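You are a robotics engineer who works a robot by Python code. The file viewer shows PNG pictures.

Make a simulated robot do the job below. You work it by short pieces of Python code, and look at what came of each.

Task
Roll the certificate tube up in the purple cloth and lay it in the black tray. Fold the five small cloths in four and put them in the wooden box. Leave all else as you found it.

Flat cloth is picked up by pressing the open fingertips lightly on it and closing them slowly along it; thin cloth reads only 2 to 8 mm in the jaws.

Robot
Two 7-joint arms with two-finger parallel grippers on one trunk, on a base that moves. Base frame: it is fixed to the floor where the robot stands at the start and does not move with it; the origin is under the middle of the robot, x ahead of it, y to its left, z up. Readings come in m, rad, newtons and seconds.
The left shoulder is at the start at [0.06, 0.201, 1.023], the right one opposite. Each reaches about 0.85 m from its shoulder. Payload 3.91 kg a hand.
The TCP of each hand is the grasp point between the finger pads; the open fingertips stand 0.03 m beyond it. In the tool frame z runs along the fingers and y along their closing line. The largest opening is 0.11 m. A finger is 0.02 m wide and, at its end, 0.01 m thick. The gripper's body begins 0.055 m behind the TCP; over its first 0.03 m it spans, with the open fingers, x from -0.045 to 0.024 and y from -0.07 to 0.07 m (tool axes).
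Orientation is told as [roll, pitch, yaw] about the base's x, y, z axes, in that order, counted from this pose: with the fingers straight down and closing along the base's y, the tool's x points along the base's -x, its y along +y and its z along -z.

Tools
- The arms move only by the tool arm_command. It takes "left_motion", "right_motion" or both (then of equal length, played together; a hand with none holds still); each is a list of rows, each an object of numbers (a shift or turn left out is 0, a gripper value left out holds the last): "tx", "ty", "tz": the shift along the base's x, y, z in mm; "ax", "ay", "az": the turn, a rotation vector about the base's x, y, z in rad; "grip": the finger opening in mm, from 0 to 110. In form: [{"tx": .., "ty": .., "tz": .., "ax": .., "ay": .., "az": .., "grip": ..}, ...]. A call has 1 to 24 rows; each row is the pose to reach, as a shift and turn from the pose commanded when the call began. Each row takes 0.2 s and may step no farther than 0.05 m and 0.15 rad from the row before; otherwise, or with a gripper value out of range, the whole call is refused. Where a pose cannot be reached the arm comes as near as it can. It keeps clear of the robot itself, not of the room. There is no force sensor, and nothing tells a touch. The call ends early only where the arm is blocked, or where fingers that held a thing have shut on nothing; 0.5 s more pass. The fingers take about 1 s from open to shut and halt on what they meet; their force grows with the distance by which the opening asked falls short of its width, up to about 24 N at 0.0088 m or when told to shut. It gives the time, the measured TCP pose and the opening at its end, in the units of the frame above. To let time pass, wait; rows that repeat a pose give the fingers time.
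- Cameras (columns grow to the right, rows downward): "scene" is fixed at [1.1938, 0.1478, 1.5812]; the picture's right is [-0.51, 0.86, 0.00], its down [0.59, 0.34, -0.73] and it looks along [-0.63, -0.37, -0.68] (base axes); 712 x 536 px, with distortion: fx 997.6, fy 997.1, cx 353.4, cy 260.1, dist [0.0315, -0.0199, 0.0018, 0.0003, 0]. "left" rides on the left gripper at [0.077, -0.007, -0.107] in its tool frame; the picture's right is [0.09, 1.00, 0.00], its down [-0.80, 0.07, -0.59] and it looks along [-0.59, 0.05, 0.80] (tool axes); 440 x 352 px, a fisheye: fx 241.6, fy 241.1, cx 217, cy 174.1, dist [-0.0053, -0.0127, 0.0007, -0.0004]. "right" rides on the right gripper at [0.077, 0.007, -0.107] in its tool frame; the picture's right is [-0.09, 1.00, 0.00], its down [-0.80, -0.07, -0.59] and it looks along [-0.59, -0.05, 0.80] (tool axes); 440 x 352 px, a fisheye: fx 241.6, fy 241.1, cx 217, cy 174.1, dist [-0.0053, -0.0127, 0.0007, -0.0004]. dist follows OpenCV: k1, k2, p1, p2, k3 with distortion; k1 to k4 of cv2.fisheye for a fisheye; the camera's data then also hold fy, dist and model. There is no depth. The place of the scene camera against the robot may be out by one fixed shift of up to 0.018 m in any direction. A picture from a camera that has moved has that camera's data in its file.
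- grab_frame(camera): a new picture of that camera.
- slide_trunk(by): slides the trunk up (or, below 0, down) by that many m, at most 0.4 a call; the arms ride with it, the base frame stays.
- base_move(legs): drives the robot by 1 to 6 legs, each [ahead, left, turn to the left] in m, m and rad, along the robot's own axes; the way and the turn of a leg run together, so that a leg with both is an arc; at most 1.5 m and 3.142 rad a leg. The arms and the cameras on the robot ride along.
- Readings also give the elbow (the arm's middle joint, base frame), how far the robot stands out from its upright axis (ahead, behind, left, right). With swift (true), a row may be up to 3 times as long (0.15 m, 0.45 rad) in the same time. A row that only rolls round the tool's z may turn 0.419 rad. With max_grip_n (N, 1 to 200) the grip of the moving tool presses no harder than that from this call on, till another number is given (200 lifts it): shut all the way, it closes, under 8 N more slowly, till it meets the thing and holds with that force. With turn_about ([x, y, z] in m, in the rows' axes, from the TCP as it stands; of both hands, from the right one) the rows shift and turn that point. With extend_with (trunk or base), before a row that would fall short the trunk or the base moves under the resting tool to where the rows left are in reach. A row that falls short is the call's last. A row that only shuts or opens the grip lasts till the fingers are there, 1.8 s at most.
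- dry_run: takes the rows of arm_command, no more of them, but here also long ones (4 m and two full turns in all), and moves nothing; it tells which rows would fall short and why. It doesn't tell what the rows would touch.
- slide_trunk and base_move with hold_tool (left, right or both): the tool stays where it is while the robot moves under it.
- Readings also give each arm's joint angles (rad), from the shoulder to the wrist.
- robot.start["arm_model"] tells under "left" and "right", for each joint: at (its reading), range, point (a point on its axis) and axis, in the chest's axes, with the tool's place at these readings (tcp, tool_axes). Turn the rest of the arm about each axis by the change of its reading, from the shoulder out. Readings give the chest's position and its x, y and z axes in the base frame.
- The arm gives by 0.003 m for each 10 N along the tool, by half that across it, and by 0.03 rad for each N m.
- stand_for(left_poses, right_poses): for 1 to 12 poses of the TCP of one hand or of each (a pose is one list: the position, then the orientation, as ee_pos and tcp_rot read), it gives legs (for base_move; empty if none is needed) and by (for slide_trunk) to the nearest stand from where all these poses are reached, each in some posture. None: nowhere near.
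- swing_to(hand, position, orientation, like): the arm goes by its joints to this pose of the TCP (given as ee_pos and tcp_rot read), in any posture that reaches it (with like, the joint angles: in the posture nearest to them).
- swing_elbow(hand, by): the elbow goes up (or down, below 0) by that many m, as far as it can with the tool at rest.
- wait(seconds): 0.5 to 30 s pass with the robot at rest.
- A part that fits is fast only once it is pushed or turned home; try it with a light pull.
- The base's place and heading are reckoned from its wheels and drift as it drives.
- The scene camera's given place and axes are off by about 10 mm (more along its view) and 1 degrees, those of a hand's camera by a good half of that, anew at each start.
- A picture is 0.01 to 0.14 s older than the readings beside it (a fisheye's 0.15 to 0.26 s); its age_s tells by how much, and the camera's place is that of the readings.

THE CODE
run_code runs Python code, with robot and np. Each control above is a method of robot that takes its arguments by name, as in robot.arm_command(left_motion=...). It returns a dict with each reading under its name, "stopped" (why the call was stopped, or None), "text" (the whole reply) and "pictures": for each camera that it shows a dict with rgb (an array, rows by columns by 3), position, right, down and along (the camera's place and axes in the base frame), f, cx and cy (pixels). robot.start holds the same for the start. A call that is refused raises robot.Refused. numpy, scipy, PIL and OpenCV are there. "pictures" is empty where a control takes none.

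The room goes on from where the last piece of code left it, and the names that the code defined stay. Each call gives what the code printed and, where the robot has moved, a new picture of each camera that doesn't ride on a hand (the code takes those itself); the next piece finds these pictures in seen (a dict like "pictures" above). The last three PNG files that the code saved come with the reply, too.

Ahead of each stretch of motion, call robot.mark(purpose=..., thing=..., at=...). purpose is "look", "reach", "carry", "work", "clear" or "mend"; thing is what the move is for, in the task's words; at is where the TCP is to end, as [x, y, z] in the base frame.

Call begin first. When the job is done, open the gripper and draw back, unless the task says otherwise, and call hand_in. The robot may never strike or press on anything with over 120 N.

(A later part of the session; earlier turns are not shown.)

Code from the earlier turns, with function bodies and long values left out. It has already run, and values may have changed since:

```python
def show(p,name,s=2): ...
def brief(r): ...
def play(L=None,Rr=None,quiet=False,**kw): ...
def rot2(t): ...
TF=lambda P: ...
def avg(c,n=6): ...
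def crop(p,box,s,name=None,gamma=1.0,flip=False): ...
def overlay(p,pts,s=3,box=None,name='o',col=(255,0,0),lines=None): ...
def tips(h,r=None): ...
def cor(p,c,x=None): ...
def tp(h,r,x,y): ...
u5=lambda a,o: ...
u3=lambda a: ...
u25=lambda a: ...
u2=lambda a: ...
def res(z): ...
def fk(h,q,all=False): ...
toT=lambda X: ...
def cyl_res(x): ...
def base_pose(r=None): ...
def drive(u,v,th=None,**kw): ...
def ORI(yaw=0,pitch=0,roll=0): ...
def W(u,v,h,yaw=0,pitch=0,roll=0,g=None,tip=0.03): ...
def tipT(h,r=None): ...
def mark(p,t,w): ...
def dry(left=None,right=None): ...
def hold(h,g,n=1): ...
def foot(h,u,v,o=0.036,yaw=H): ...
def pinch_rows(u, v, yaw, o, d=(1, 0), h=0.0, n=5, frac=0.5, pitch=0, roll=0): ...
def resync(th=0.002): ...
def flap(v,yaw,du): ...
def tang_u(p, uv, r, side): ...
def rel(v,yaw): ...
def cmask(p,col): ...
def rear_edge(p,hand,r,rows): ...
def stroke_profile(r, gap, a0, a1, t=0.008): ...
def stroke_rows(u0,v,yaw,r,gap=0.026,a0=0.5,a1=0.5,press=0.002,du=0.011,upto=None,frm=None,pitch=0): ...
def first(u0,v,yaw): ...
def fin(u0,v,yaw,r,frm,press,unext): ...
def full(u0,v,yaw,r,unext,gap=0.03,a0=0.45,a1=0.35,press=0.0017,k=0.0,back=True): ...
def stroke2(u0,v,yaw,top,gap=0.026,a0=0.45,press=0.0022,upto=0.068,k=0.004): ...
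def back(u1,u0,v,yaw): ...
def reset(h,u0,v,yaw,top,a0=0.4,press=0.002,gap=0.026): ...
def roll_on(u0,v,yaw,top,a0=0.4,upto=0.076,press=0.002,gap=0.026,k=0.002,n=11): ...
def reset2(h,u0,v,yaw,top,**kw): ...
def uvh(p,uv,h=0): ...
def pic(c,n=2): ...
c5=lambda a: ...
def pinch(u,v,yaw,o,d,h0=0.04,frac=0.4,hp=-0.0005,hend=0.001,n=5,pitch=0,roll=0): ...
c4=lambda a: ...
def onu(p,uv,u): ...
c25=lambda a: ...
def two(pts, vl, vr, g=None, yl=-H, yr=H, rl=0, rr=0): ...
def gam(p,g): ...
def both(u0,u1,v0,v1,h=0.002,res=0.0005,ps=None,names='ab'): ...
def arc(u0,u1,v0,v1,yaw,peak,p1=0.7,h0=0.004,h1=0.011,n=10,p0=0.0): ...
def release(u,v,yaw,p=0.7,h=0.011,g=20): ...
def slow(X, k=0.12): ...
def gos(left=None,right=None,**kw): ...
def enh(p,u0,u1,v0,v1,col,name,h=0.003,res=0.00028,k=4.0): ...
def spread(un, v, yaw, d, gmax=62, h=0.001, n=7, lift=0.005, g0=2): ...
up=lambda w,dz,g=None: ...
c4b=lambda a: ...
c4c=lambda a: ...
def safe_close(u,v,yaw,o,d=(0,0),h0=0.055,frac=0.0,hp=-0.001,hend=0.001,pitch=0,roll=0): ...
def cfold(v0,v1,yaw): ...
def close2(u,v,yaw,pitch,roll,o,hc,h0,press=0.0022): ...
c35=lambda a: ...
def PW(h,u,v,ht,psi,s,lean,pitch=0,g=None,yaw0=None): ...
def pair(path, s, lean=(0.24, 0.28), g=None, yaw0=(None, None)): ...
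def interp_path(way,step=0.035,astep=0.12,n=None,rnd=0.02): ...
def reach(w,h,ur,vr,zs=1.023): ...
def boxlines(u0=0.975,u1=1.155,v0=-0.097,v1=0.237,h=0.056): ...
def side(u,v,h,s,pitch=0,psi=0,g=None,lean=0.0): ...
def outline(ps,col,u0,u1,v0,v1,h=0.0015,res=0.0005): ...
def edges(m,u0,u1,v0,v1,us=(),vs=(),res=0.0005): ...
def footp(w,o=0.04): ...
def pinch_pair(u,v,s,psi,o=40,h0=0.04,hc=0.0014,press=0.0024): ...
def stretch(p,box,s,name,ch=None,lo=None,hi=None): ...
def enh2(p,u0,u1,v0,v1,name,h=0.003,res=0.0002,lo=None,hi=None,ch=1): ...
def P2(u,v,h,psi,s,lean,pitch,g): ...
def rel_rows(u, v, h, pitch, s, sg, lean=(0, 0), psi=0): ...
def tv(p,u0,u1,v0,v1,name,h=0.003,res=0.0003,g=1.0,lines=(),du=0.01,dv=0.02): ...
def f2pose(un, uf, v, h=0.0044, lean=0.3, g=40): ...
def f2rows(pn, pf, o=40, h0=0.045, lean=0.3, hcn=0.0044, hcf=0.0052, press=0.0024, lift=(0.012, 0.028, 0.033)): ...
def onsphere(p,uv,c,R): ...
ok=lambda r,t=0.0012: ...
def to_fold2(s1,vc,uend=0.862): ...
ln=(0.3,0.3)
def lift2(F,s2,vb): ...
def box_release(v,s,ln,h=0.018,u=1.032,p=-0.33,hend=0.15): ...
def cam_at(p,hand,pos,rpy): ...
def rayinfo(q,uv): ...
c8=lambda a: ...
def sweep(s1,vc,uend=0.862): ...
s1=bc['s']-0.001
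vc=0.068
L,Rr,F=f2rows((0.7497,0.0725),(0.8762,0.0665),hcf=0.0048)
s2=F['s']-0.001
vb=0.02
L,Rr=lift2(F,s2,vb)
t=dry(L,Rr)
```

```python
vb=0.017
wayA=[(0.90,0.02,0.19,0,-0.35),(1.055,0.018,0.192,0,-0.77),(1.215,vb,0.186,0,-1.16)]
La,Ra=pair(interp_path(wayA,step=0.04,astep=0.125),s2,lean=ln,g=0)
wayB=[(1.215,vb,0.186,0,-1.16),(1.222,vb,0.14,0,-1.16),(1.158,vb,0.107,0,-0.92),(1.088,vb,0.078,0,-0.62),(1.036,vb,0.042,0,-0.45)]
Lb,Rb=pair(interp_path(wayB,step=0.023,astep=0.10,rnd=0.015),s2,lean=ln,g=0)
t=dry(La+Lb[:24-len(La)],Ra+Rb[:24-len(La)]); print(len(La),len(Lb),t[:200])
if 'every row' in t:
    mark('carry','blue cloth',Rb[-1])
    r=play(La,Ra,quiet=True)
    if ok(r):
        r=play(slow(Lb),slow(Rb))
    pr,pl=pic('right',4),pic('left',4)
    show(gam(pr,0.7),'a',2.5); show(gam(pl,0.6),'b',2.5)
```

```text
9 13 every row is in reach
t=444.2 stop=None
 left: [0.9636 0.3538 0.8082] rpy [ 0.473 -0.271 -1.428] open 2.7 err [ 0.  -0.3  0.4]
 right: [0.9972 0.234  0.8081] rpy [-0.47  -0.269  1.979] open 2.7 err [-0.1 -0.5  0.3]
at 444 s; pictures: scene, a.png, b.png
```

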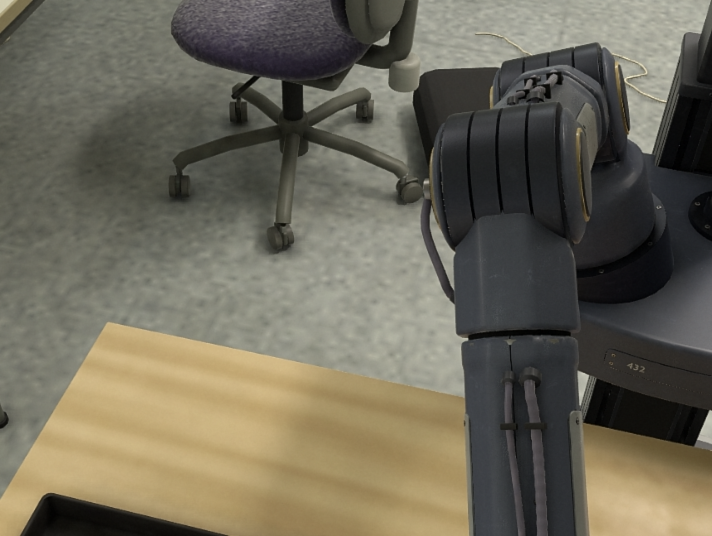

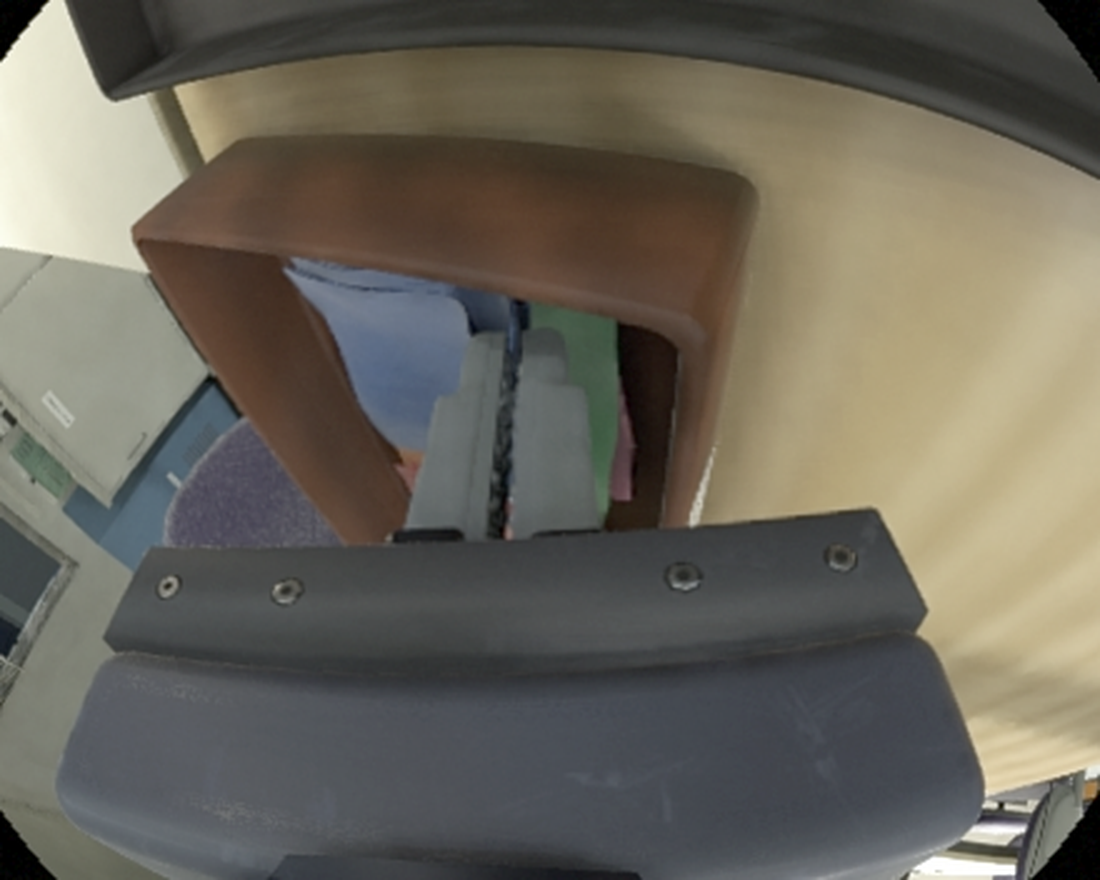

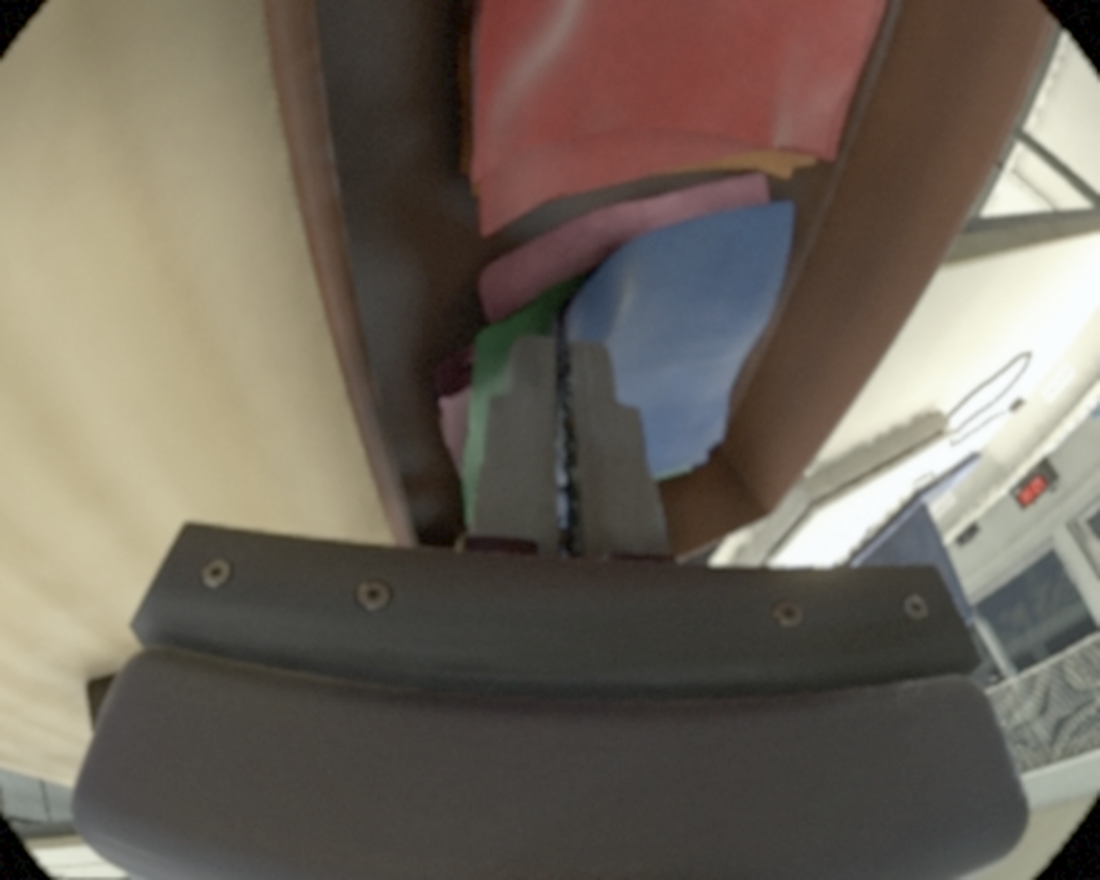

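```python
u,h,p=1.036,0.042,-0.45
path=[(u,vb,h+0.001,0,p,18),(u,vb,h+0.002,0,p,18),(u-0.003,vb,h+0.007,0,p,18),(u-0.010,vb,h+0.019,0,p,18),(u-0.017,vb,h+0.043,0,p,22),(u-0.028,vb,0.118,0,p,34),(u-0.048,vb-0.004,0.152,0,-0.43,48),(u-0.078,vb-0.01,0.18,0,-0.40,60),(u-0.113,vb-0.017,0.198,0,-0.37,70),(u-0.14,vb-0.022,0.205,0,-0.35,70)]
L,Rr=pair(path,s2,lean=ln)
mark('clear','blue cloth',Rr[-1])
r=play(slow(L),slow(Rr))
pr,pl=pic('right',8),pic('left',8)
show(gam(pr,0.7),'a',2.5); show(gam(pl,0.65),'b',2.5)
tv(pr,0.96,1.20,-0.10,0.29,'c',h=0.03,res=0.00038,g=0.65,du=0.02)
```

```text
t=446.8 stop=None
 left: [0.8375 0.2948 0.972 ] rpy [ 0.372 -0.281 -1.4  ] open 69.5 err [ 0.1 -0.8  0.1]
 right: [0.8713 0.1753 0.9723] rpy [-0.361 -0.283  1.948] open 70.3 err [ 0.2 -0.7  0.4]
at 447 s; pictures: scene, a.png, b.png, c.png
```

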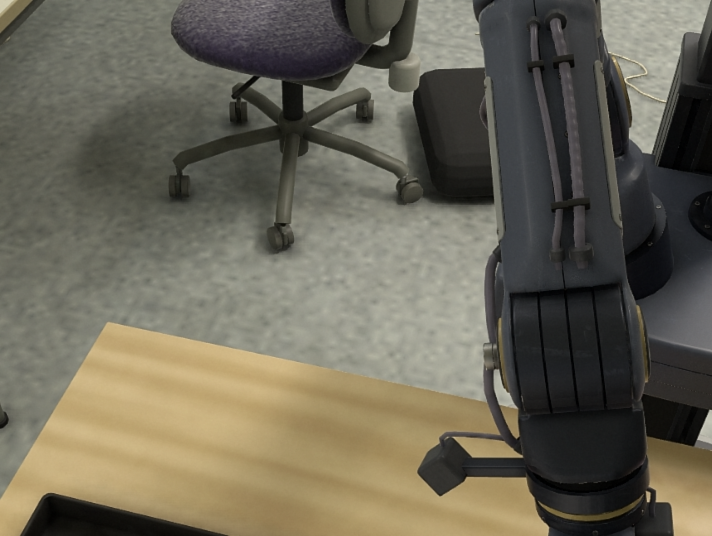

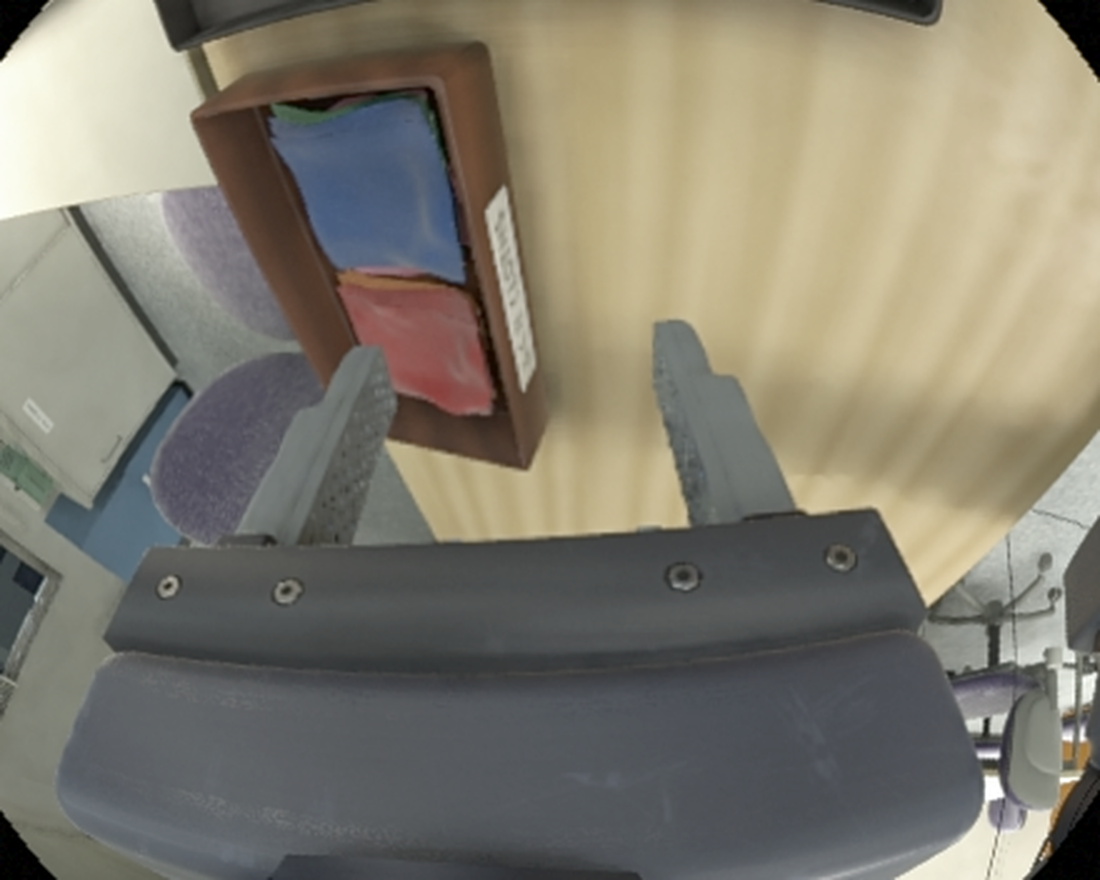

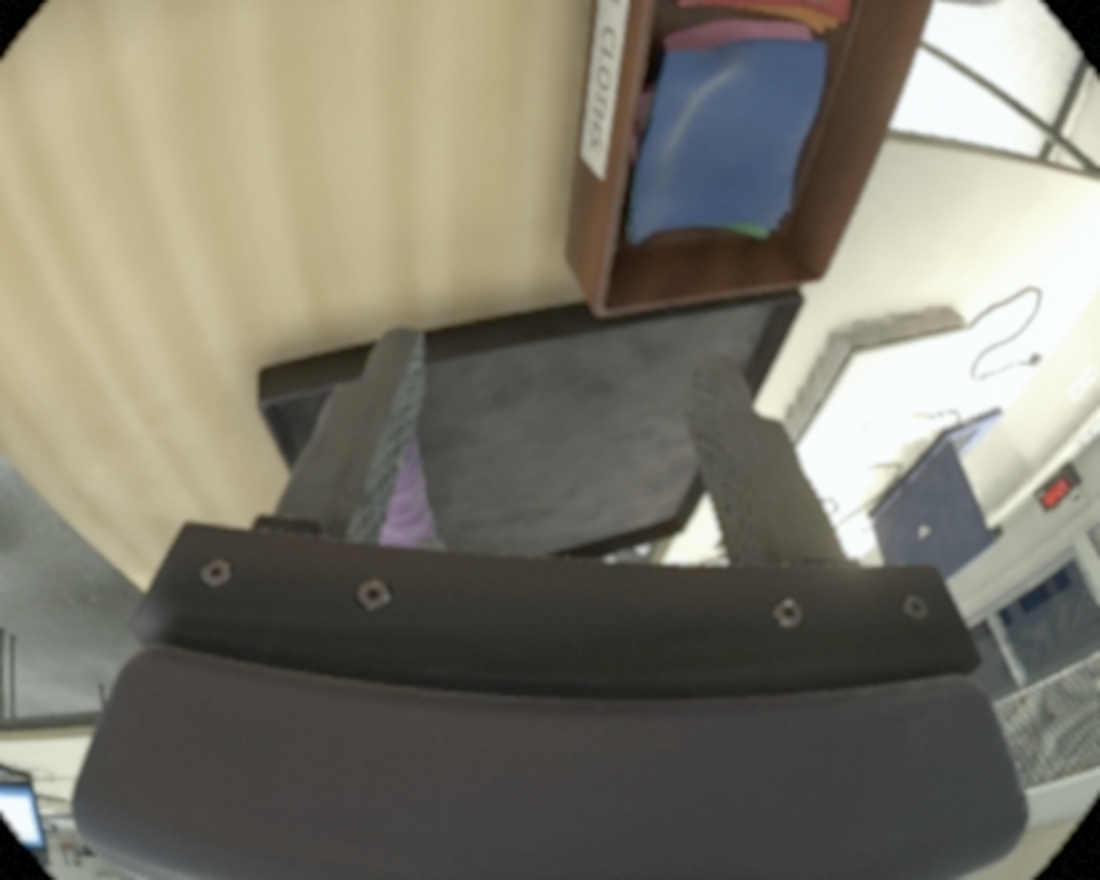

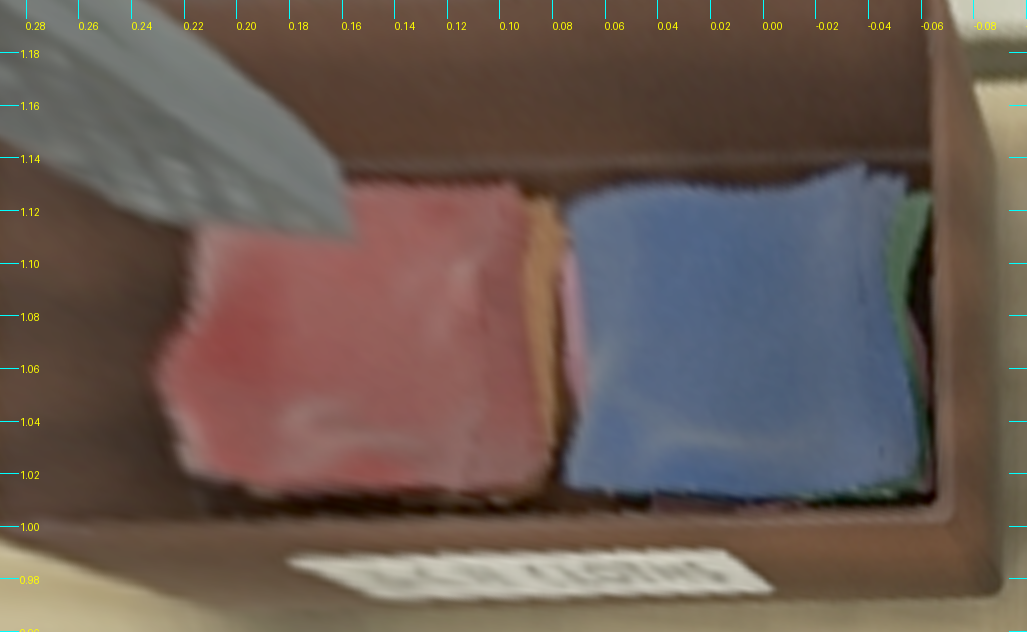

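Request:
hand_in()

```text
Handed in.
```

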